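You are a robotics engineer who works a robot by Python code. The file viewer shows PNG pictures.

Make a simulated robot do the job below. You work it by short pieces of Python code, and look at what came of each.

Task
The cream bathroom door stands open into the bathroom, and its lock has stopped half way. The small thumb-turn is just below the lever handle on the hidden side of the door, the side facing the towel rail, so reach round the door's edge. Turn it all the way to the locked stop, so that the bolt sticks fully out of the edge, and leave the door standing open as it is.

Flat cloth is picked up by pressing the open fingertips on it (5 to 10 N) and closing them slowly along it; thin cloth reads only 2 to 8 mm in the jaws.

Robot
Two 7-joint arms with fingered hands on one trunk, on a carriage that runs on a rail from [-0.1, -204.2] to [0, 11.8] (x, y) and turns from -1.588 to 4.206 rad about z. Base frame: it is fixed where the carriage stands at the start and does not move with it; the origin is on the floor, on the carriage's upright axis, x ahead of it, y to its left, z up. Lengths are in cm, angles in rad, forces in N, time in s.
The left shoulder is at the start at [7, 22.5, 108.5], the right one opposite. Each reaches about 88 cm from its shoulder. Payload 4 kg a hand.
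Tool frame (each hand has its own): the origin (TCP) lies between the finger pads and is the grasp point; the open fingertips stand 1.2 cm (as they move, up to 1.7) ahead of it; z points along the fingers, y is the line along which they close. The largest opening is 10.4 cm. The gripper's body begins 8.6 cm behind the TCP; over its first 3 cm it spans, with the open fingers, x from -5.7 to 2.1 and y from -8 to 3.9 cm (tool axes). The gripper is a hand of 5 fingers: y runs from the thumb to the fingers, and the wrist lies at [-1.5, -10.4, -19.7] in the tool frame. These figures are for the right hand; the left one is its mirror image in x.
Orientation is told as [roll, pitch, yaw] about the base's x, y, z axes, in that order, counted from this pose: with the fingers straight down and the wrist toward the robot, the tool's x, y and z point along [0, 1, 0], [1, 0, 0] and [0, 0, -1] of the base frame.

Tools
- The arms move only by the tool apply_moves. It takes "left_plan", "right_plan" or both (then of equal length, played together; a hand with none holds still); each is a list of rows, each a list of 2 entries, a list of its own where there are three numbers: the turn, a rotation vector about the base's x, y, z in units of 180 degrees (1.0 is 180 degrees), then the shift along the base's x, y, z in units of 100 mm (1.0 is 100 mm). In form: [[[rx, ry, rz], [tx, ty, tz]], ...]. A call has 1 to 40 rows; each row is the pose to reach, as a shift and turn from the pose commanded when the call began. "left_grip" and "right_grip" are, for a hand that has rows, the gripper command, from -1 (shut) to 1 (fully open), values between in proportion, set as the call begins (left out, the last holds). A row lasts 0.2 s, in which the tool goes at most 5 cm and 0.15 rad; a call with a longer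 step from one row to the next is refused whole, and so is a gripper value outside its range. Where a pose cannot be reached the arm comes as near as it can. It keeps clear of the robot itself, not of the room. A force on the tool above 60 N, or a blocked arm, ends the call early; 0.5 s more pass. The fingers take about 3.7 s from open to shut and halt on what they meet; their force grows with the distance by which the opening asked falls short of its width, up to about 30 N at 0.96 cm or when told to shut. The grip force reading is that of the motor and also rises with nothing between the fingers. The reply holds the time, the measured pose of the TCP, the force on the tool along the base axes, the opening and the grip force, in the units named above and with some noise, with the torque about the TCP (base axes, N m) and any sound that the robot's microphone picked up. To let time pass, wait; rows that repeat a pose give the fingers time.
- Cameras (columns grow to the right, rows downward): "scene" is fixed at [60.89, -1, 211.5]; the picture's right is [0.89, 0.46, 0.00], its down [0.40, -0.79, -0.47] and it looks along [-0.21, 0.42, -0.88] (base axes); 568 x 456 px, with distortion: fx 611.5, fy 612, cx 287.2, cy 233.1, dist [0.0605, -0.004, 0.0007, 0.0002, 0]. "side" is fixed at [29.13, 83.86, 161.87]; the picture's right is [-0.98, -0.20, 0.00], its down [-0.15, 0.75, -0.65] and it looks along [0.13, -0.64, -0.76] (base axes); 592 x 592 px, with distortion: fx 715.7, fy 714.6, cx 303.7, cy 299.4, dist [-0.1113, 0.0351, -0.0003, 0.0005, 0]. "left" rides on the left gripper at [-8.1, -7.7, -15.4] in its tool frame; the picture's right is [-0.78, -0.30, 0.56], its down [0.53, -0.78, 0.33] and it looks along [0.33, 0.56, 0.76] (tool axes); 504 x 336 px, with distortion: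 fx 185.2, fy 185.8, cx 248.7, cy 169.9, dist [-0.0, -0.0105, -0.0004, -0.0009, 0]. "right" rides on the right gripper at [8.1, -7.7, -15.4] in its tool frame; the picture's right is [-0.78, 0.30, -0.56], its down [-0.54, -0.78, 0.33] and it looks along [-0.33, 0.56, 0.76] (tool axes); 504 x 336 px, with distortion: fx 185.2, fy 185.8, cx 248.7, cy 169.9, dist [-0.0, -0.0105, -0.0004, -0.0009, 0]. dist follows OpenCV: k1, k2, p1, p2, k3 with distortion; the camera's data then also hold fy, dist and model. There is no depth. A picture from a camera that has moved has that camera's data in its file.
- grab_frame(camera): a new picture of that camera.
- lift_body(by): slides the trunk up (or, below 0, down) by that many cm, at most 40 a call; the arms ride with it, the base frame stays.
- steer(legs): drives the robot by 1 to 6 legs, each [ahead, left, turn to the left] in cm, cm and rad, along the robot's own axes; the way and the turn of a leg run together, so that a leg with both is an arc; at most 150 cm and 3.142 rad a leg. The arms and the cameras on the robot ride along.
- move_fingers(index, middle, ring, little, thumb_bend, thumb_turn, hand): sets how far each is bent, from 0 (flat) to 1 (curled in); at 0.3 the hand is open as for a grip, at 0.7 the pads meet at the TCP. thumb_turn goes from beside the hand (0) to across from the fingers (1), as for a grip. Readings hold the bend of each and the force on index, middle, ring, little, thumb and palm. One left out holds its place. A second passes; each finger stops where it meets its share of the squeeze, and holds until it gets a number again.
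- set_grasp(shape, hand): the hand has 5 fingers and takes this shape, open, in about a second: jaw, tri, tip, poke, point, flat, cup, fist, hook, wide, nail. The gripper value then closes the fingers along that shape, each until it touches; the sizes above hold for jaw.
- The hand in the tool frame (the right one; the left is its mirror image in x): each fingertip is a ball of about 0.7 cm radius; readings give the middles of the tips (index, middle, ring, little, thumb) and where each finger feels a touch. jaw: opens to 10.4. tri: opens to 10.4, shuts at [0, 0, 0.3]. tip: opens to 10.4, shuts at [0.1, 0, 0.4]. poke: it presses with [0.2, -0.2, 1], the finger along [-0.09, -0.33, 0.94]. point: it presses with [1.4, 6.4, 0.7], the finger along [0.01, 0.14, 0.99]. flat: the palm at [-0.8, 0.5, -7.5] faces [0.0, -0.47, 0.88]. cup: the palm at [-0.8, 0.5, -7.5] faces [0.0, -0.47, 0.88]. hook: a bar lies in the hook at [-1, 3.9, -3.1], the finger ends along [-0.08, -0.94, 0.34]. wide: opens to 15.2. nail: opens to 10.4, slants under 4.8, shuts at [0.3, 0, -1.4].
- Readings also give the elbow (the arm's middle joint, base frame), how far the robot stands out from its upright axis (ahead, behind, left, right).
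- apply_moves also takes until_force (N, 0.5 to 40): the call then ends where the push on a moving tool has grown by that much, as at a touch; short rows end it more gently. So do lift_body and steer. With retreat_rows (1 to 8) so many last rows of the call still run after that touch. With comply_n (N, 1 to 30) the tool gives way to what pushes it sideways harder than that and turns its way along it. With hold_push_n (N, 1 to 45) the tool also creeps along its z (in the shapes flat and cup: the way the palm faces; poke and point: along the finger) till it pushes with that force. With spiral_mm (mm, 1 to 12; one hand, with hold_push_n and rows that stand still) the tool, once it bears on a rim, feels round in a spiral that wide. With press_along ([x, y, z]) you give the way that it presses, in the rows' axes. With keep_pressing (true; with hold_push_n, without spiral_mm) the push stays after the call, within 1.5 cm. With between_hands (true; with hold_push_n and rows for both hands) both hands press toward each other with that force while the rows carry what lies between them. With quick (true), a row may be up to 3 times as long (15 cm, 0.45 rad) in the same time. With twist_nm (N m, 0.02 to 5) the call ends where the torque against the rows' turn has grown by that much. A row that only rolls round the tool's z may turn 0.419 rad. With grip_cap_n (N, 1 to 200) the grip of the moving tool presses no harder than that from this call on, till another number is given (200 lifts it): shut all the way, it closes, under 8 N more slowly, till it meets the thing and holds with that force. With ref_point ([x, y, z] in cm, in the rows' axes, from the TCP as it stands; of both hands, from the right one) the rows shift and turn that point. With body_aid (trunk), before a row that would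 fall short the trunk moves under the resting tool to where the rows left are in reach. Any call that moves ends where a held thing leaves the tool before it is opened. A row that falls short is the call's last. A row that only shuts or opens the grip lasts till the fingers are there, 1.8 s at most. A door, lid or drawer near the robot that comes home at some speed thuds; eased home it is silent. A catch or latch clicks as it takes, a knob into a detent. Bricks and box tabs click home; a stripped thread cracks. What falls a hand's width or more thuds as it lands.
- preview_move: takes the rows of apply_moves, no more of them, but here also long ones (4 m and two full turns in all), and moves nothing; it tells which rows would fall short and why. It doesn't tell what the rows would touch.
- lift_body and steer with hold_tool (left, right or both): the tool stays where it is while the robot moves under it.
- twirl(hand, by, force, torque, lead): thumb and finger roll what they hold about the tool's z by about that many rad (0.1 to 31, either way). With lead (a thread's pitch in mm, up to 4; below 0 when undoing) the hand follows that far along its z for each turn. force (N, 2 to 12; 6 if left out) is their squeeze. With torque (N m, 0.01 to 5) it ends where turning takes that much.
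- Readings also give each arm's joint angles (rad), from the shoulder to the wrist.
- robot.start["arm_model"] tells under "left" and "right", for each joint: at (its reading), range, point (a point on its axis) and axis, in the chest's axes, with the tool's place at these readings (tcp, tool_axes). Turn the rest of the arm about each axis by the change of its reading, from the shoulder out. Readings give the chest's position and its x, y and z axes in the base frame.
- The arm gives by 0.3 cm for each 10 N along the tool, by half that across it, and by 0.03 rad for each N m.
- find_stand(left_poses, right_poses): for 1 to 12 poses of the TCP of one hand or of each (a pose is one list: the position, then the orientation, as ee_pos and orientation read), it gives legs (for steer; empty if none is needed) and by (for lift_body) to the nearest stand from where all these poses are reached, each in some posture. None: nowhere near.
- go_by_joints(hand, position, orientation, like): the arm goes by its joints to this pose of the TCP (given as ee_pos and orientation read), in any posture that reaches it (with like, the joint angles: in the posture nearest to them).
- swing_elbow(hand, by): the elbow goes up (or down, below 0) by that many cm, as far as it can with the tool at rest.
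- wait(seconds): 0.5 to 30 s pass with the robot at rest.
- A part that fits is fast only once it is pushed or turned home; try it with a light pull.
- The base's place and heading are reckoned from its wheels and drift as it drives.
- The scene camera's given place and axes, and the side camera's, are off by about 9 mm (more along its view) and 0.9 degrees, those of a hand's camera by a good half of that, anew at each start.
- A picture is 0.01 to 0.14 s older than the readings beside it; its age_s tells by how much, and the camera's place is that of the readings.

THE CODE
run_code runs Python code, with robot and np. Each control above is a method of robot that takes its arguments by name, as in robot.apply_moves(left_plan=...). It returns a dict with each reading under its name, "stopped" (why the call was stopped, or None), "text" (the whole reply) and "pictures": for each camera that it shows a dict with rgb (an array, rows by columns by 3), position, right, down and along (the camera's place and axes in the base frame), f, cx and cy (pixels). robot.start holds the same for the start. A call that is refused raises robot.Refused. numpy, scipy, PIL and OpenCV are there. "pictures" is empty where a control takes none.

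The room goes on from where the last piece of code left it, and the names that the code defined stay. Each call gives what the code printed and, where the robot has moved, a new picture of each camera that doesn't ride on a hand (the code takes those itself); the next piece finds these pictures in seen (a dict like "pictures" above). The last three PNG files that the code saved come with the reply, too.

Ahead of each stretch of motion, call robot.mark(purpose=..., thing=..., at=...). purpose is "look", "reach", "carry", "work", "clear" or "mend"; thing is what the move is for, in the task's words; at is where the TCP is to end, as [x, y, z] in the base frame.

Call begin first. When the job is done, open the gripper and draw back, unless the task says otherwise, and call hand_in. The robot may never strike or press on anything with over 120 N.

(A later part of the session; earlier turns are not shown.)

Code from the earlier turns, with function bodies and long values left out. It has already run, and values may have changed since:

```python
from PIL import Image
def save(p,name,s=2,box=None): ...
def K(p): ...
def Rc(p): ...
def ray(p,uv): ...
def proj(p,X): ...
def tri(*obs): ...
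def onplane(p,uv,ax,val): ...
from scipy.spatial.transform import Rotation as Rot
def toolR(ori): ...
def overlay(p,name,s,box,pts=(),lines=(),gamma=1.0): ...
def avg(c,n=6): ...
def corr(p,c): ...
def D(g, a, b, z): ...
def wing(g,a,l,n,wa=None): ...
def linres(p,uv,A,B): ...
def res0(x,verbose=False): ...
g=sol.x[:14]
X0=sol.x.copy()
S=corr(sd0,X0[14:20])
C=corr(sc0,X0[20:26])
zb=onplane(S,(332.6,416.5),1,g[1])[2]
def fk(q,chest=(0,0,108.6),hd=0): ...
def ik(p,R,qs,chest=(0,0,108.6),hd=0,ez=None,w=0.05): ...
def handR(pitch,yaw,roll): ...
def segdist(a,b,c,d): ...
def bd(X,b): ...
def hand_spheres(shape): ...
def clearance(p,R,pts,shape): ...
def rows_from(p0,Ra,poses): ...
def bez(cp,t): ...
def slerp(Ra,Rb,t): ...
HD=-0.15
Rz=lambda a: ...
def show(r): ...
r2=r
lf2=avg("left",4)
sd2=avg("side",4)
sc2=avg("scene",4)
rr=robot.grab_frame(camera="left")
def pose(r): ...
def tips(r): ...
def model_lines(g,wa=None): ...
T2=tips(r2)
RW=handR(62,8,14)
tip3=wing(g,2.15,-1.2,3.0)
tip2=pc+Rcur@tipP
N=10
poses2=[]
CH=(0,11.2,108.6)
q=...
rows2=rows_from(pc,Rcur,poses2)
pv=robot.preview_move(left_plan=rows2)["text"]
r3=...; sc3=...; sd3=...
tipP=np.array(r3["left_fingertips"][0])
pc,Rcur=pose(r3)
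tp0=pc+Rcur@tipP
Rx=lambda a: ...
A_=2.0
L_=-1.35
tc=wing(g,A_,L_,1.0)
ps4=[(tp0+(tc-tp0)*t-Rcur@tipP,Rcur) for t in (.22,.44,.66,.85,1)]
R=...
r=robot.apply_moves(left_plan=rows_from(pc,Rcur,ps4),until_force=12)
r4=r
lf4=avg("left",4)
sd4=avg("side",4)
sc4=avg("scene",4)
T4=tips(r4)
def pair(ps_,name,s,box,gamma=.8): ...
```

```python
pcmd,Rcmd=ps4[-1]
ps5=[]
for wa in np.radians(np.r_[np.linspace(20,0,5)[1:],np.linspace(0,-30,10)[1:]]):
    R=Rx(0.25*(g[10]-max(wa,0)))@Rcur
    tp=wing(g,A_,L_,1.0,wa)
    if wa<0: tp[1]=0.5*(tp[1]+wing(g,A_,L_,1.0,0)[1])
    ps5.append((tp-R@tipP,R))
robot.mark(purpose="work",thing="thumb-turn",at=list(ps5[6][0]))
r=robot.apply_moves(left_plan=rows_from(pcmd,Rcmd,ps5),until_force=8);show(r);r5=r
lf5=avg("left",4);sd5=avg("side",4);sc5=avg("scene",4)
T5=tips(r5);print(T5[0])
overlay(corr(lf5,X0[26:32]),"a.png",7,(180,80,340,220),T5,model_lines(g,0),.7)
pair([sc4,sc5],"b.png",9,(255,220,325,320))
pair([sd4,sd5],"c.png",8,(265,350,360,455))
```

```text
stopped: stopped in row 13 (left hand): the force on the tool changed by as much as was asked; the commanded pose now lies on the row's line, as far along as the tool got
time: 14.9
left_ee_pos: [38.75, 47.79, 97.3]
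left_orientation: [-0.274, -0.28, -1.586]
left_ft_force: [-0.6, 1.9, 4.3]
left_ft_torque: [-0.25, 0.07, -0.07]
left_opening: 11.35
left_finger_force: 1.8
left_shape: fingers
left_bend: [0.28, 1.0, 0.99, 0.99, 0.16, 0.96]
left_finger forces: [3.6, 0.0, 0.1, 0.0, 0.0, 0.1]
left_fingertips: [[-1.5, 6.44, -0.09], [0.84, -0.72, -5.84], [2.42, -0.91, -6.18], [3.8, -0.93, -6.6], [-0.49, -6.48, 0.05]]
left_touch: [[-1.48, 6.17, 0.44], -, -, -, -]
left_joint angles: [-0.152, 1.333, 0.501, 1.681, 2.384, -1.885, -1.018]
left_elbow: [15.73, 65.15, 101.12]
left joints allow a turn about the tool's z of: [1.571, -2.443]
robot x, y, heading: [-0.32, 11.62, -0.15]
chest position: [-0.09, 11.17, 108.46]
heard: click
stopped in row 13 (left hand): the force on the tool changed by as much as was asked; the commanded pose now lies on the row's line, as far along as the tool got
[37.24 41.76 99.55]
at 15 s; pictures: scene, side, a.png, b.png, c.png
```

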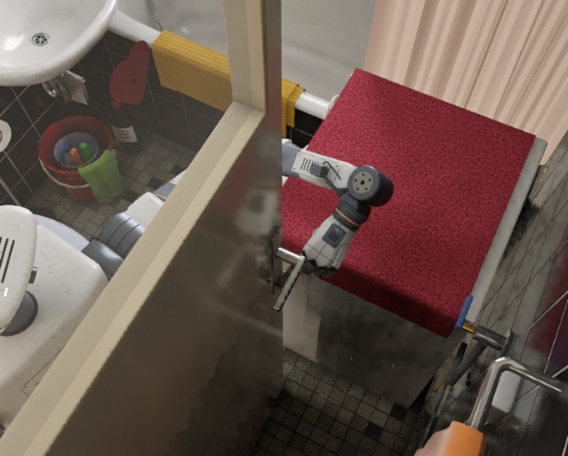

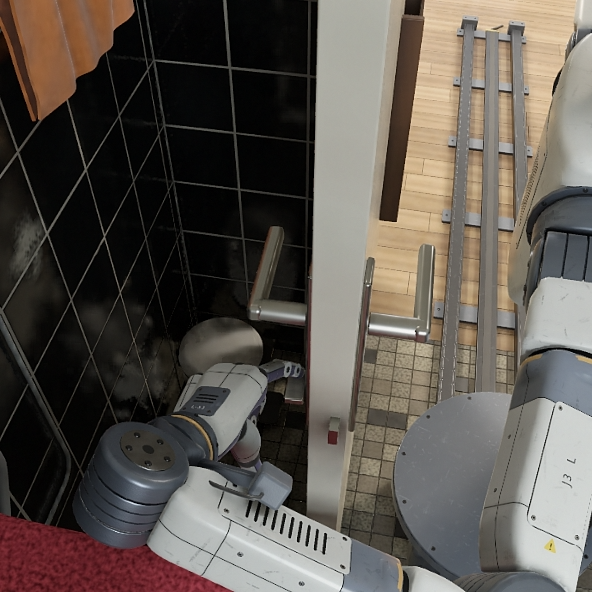

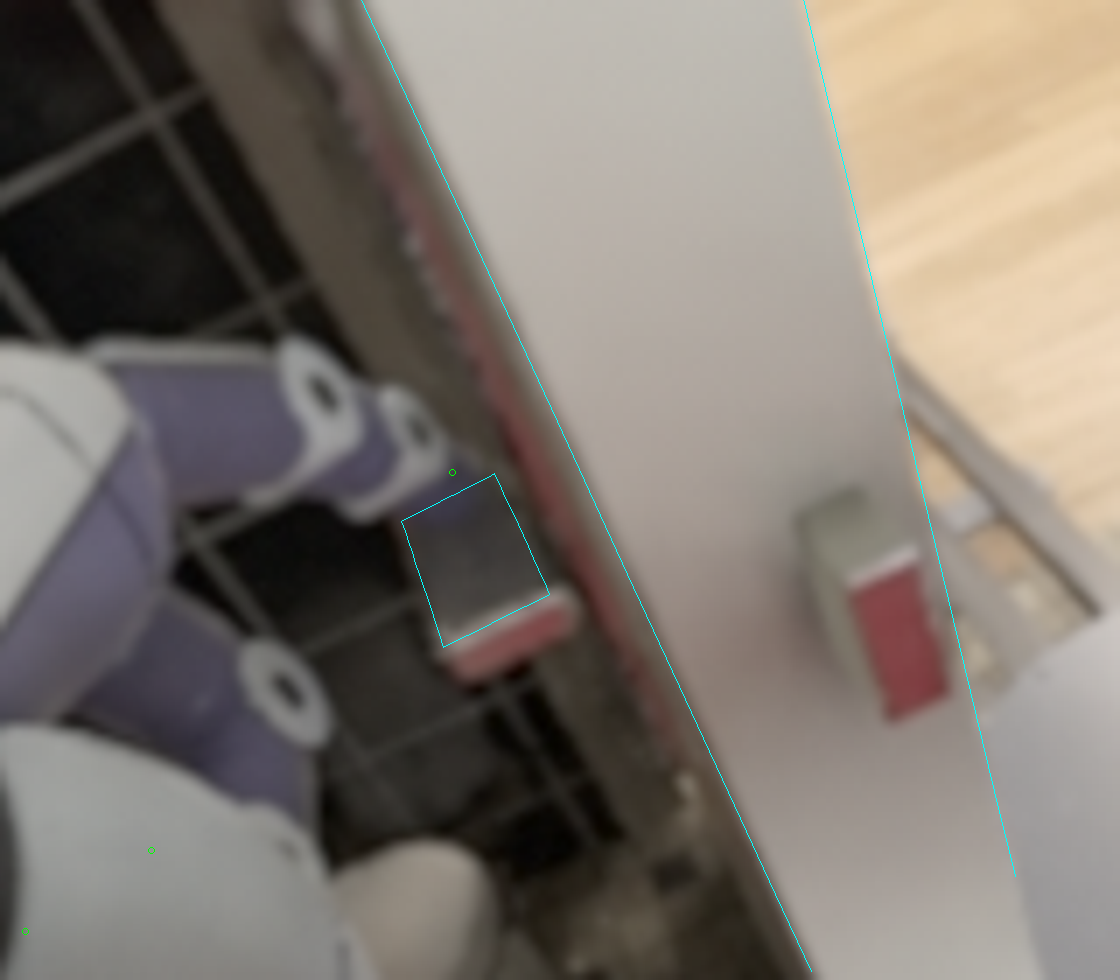

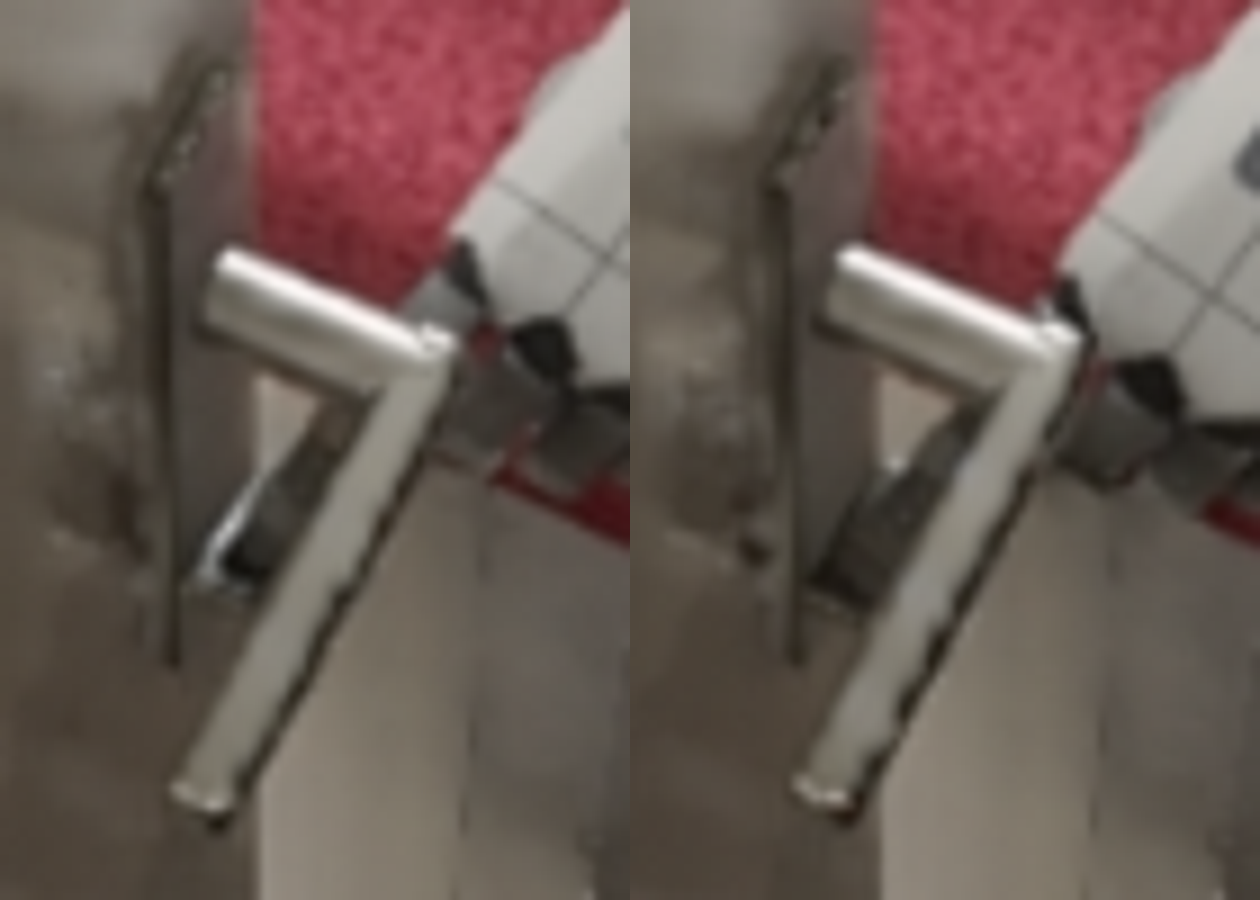

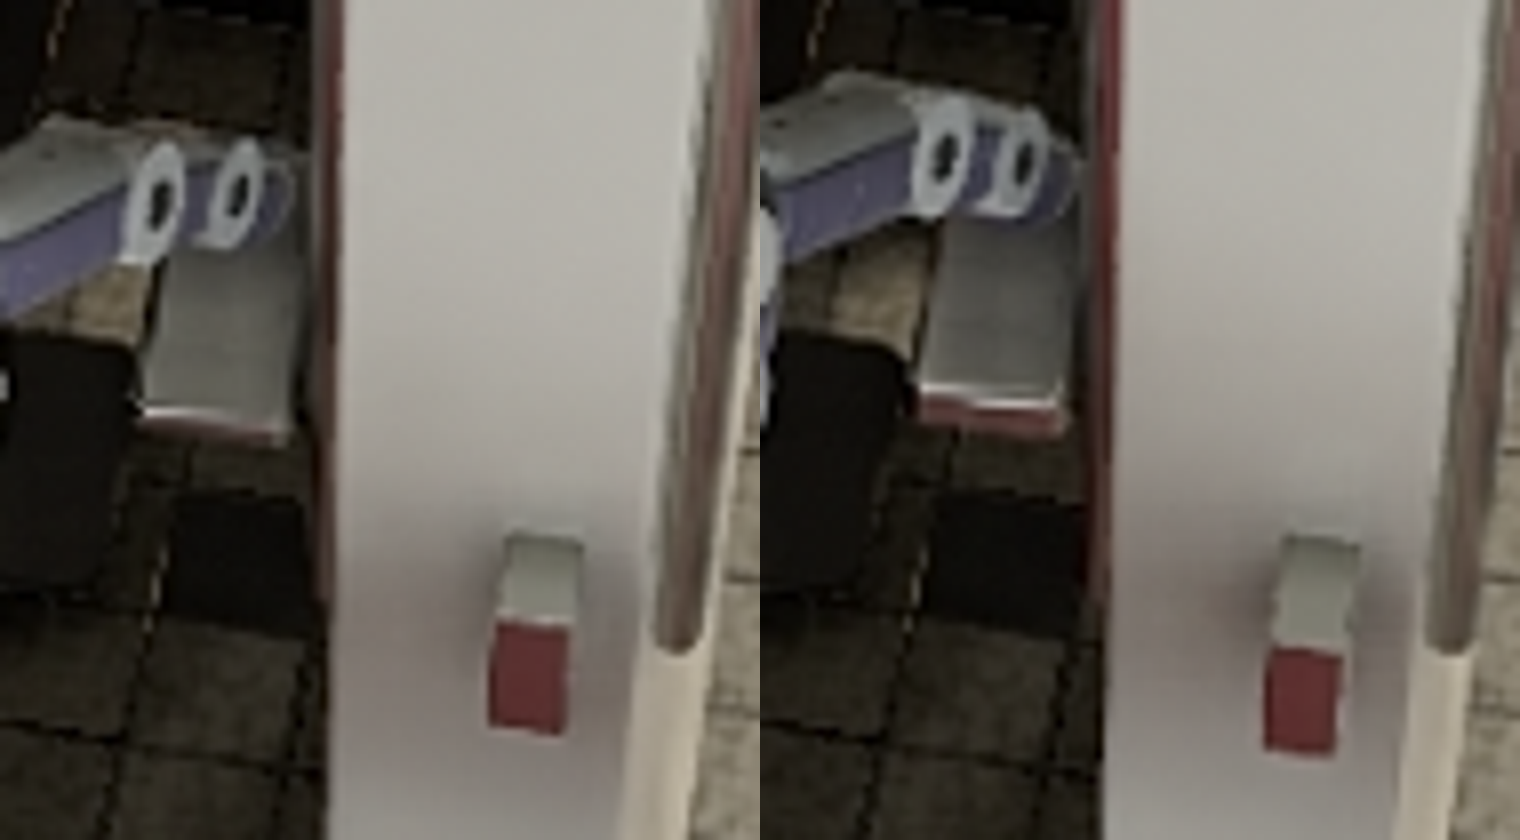

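```python
def bolt_len(p):
    a=np.asarray(p["rgb"],float)[405:460,320:345]
    red=(a[...,0]>1.5*a[...,1]);vs,us=np.nonzero(red)
    u=us.mean()+320;v=np.nonzero(red[:,int(round(us.mean()))])[0].min()+405-.5
    return onplane(S,(u,v),2,zb)[1]-g[1]
print("bolt out",[round(bolt_len(p),2) for p in (sd3,sd4,sd5)])
pc,Rcur=pose(r5);tp0=pc+Rcur@tipP
Rend=slerp(Rcur,pose(r2)[1],0.6);tend=np.array([43.5,55,105.])
ps6=[];q=np.array(r5["left_joint angles"]);N=9;ok=True
for i in range(1,N+1):
    t=(i/N)**1.2;R=slerp(Rcur,Rend,t**1.5);tp=bez([tp0,tp0+[1.0,2.0,3.2],tend],t);p=tp-R@tipP;ps6.append((p,R))
    q,e=ik(p,R,q,CH,HD);pts=fk(q,CH,HD)[2];cl=clearance(p,R,pts,"point");print("%.2f"%e,p,q,cl)
    ok&=cl[0][0]>0.2
print(clearance(p,R,pts,"jaw"))
rows6=rows_from(pc,Rcur,ps6)
pv=robot.preview_move(left_plan=rows6)["text"];print(pv)
if ok and pv.startswith("every row") and bolt_len(sd5)>1.5:
    robot.mark(purpose="clear",thing="thumb-turn",at=list(ps6[-1][0]))
    r=robot.apply_moves(left_plan=rows6);show(r)
    if not r["stopped"]:
        r=robot.set_grasp(shape="jaw",hand="left");show(r)
    lf6=avg("left",4);sd6=avg("side",4);sc6=avg("scene",4)
    save(lf6,"a.png",2.5)
    pair([sc2,sc6],"b.png",9,(255,220,325,320))
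    pair([sd2,sd5,sd6],"c.png",5,(265,350,360,455))
    print("bolt out now",bolt_len(sd6))
```

```text
bolt out [np.float64(0.82), np.float64(1.27), np.float64(1.58)]
0.00 [38.86 48.14 97.76] [-0.15  1.33  0.52  1.67  2.38 -1.9  -1.  ] [(0.4, 'index', 'plate'), (2.0, 'fist', 'plate'), (2.7, 'palm', 'door')]
0.00 [39.02 48.74 98.36] [-0.15  1.33  0.55  1.66  2.38 -1.91 -0.99] [(0.7, 'index', 'plate'), (2.3, 'fist', 'door'), (3.0, 'palm', 'door')]
0.00 [39.22 49.61 99.01] [-0.15  1.33  0.58  1.63  2.37 -1.92 -0.97] [(1.1, 'index', 'plate'), (2.7, 'fist', 'door'), (3.6, 'palm', 'door')]
0.00 [39.48 50.75 99.7 ] [-0.15  1.33  0.61  1.6   2.36 -1.94 -0.95] [(1.6, 'index', 'plate'), (3.4, 'fist', 'door'), (4.4, 'palm', 'door')]
0.00 [ 39.82  52.19 100.4 ] [-0.15  1.33  0.65  1.56  2.34 -1.96 -0.93] [(2.4, 'index', 'plate'), (4.5, 'fist', 'door'), (5.6, 'palm', 'door')]
0.00 [ 40.25  53.94 101.12] [-0.14  1.33  0.68  1.51  2.31 -1.98 -0.91] [(3.6, 'index', 'door'), (6.1, 'fist', 'door'), (7.1, 'palm', 'door')]
0.00 [ 40.78  56.   101.85] [-0.14  1.35  0.71  1.44  2.28 -2.   -0.9 ] [(5.3, 'index', 'door'), (7.3, 'upper', 'fhandle'), (8.1, 'fist', 'door')]
0.00 [ 41.42  58.39 102.57] [-0.18  1.38  0.77  1.36  2.25 -2.   -0.92] [(7.2, 'upper', 'fhandle'), (7.6, 'index', 'door'), (10.5, 'fist', 'door')]
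0.00 [ 42.19  61.11 103.29] [-0.21  1.41  0.8   1.26  2.22 -2.   -0.94] [(7.0, 'upper', 'fhandle'), (10.4, 'index', 'door'), (13.3, 'fist', 'door')]
[(7.0, 'upper', 'fhandle'), (10.2, 'fing', 'door'), (14.2, 'palm', 'door')]
every row is in reach
left fingertips at the last pose, as now bent (base frame): [[43.6, 54.9, 104.9], [43.7, 63.7, 108.3], [45.2, 64.5, 108.2], [46.3, 65.2, 108.3], [39.3, 66.6, 102.0]]
stopped: None
time: 17.2
left_ee_pos: [42.42, 61.33, 103.25]
left_orientation: [-0.253, -0.205, -1.142]
left_ft_force: [-0.1, -0.4, -0.9]
left_ft_torque: [0.01, 0.0, 0.01]
left_opening: 11.2
left_finger_force: 0.0
left_shape: fingers
left_bend: [0.29, 1.0, 0.99, 0.99, 0.16, 0.96]
left_finger forces: [0.0, 0.0, 0.0, 0.1, 0.1, 0.1]
left_fingertips: [[-1.43, 6.29, -0.01], [0.84, -0.72, -5.84], [2.42, -0.91, -6.18], [3.8, -0.93, -6.6], [-0.49, -6.48, 0.05]]
left_joint angles: [-0.08, 1.41, 0.702, 1.255, 2.183, -2.012, -0.922]
left_elbow: [16.45, 65.61, 104.43]
left joints allow a turn about the tool's z of: [0.175, -2.094]
robot x, y, heading: [-0.32, 11.63, -0.15]
chest position: [-0.05, 11.18, 108.46]
stopped: None
time: 18.1
left_ee_pos: [42.44, 61.3, 103.22]
left_orientation: [-0.251, -0.204, -1.141]
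left_ft_force: [1.0, -0.2, 0.1]
left_ft_torque: [0.01, -0.01, -0.01]
left_opening: 9.37
left_finger_force: 0.0
left_shape: jaw
left_bend: [0.31, 0.33, 0.37, 0.41, 0.35, 0.97]
left_finger forces: [0.0, 0.1, 0.0, 0.1, 0.0, 0.1]
left_fingertips: [[-0.51, 5.88, 0.29], [1.09, 5.5, 0.41], [2.67, 5.07, 0.05], [4.37, 4.83, -1.48], [-0.06, -5.99, 0.07]]
left_joint angles: [-0.082, 1.41, 0.7, 1.255, 2.185, -2.012, -0.923]
left_elbow: [16.45, 65.61, 104.43]
robot x, y, heading: [-0.32, 11.63, -0.15]
chest position: [-0.05, 11.18, 108.46]
bolt out now 1.5794463811875161
at 20 s; pictures: scene, side, a.png, b.png, c.png
```

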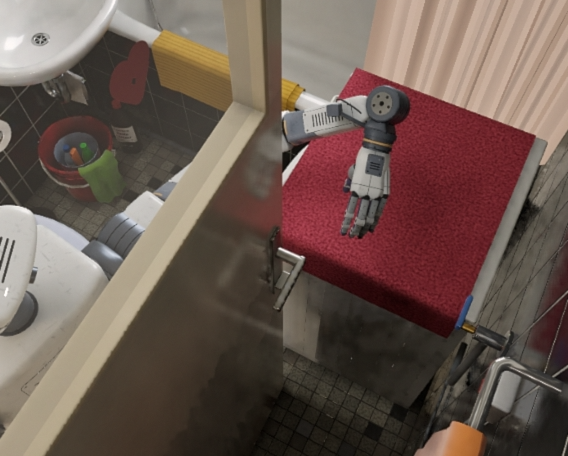

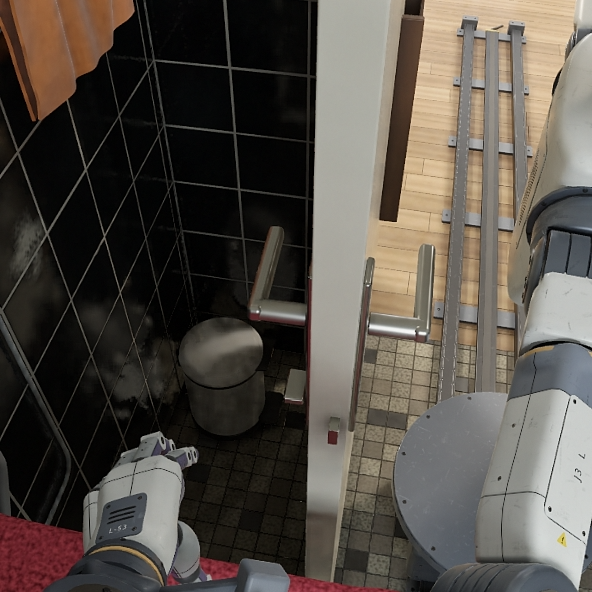

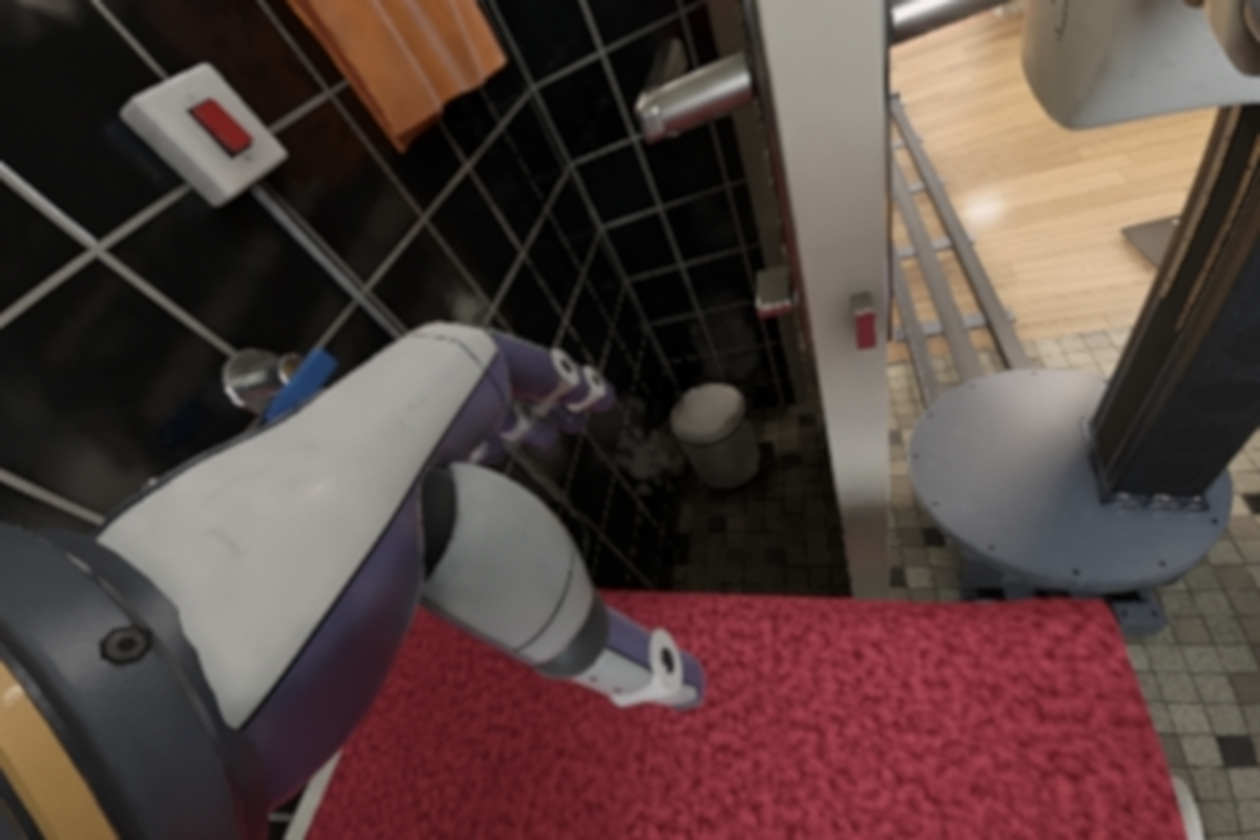

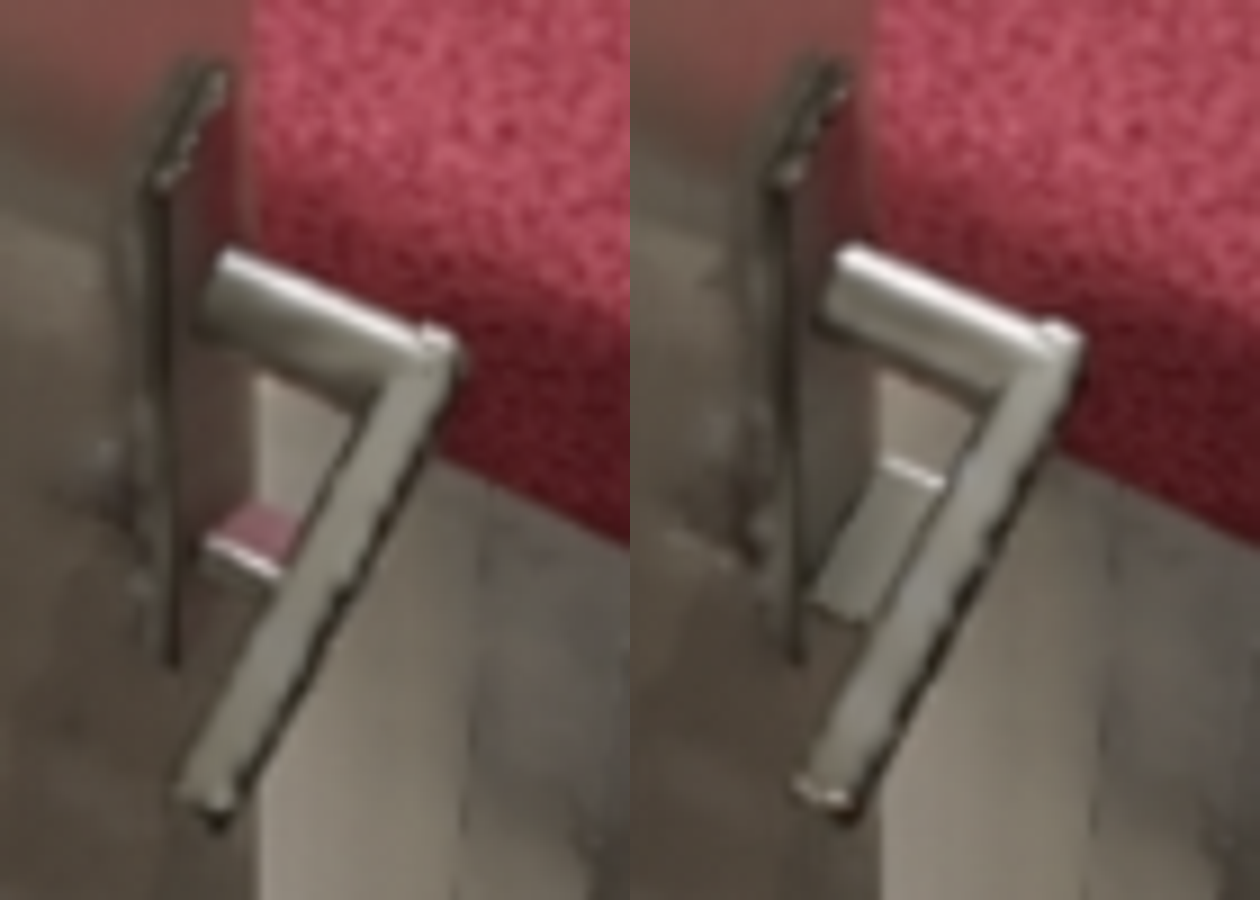

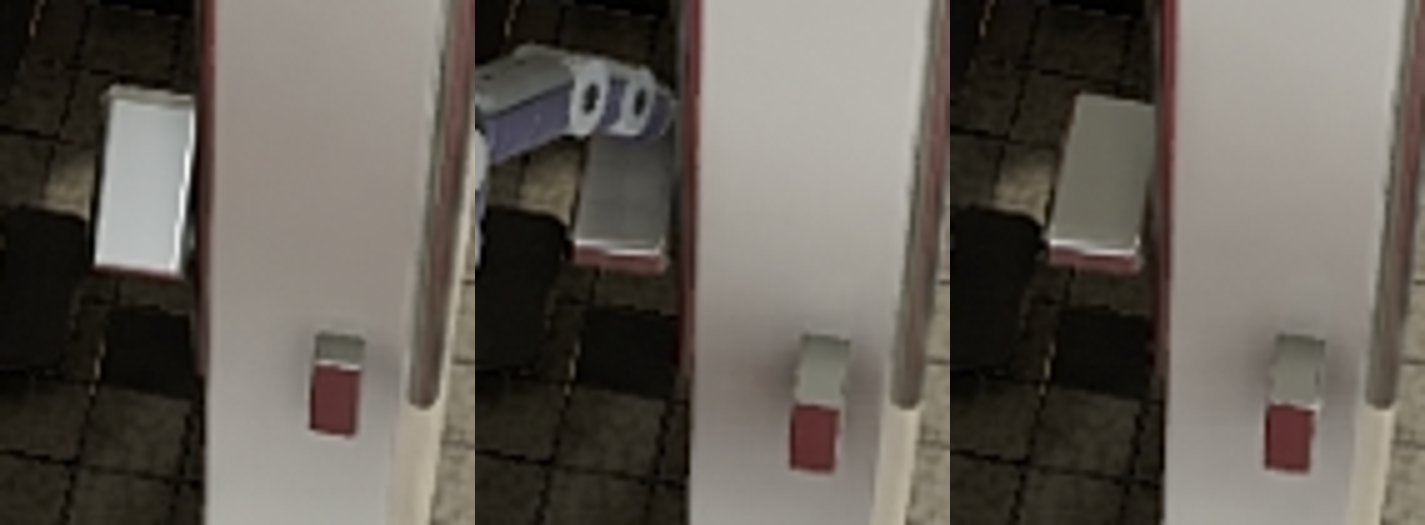

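```python
a,e1=tri((C,(282.3,270.4)),(S,(302.1,399.5)));b,e2=tri((C,(274.7,285.9)),(S,(306.5,370.5)))
print(a,b,e1,e2,"tilt deg",np.degrees(np.arctan2(b[2]-a[2],a[1]-b[1])))
g2=g.copy();g2[0]-=0.22
overlay(corr(sd6,X0[14:20]),"a.png",8,(265,350,360,455),[],model_lines(g2,0),.7)
overlay(corr(sc6,X0[20:26]),"b.png",12,(260,250,310,305),[],model_lines(g2,0),.7)
```

```text
[36.32 44.63 98.83] [36.55 40.94 98.77] [0.01, 0.01] [0.02, 0.02] tilt deg -0.9242747461967078
at 20 s; pictures: a.png, b.png
```

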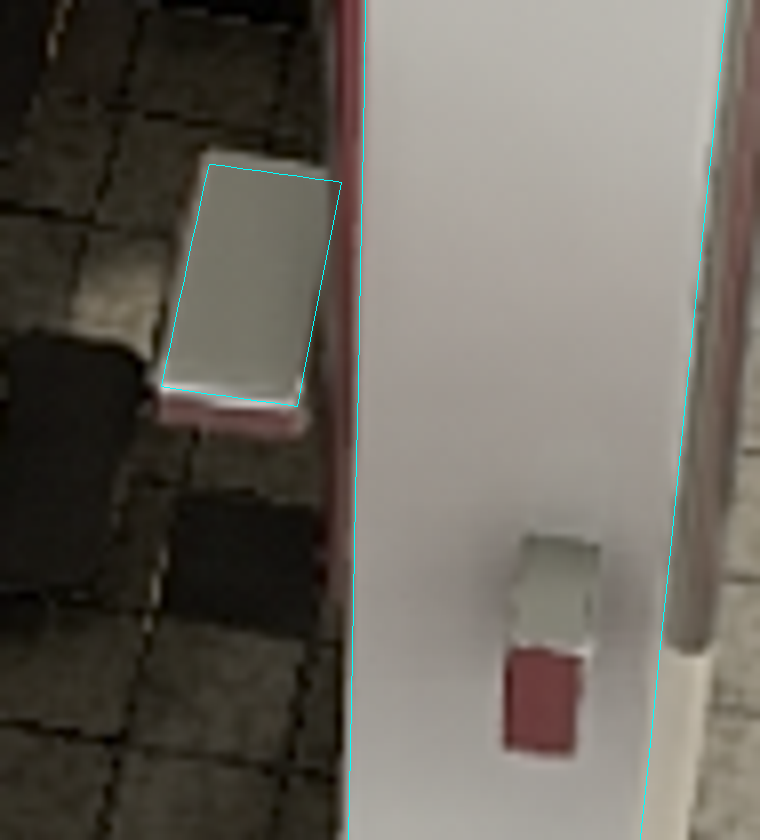

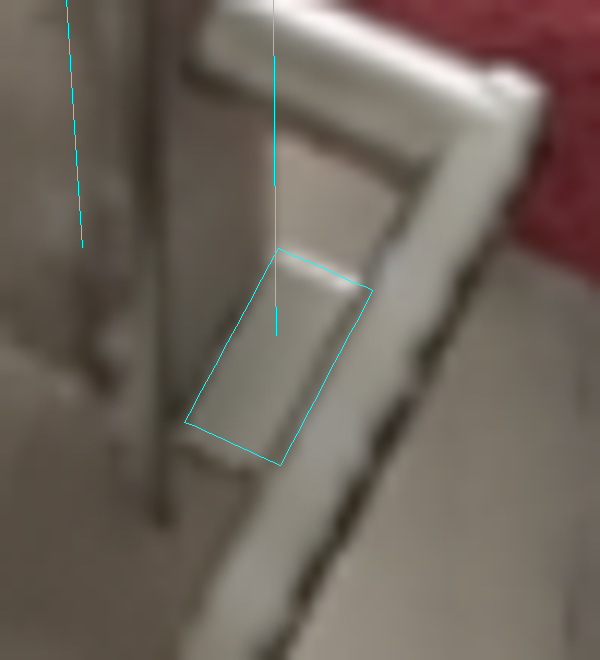

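Request:
hand_in()

```text
Handed in.
```

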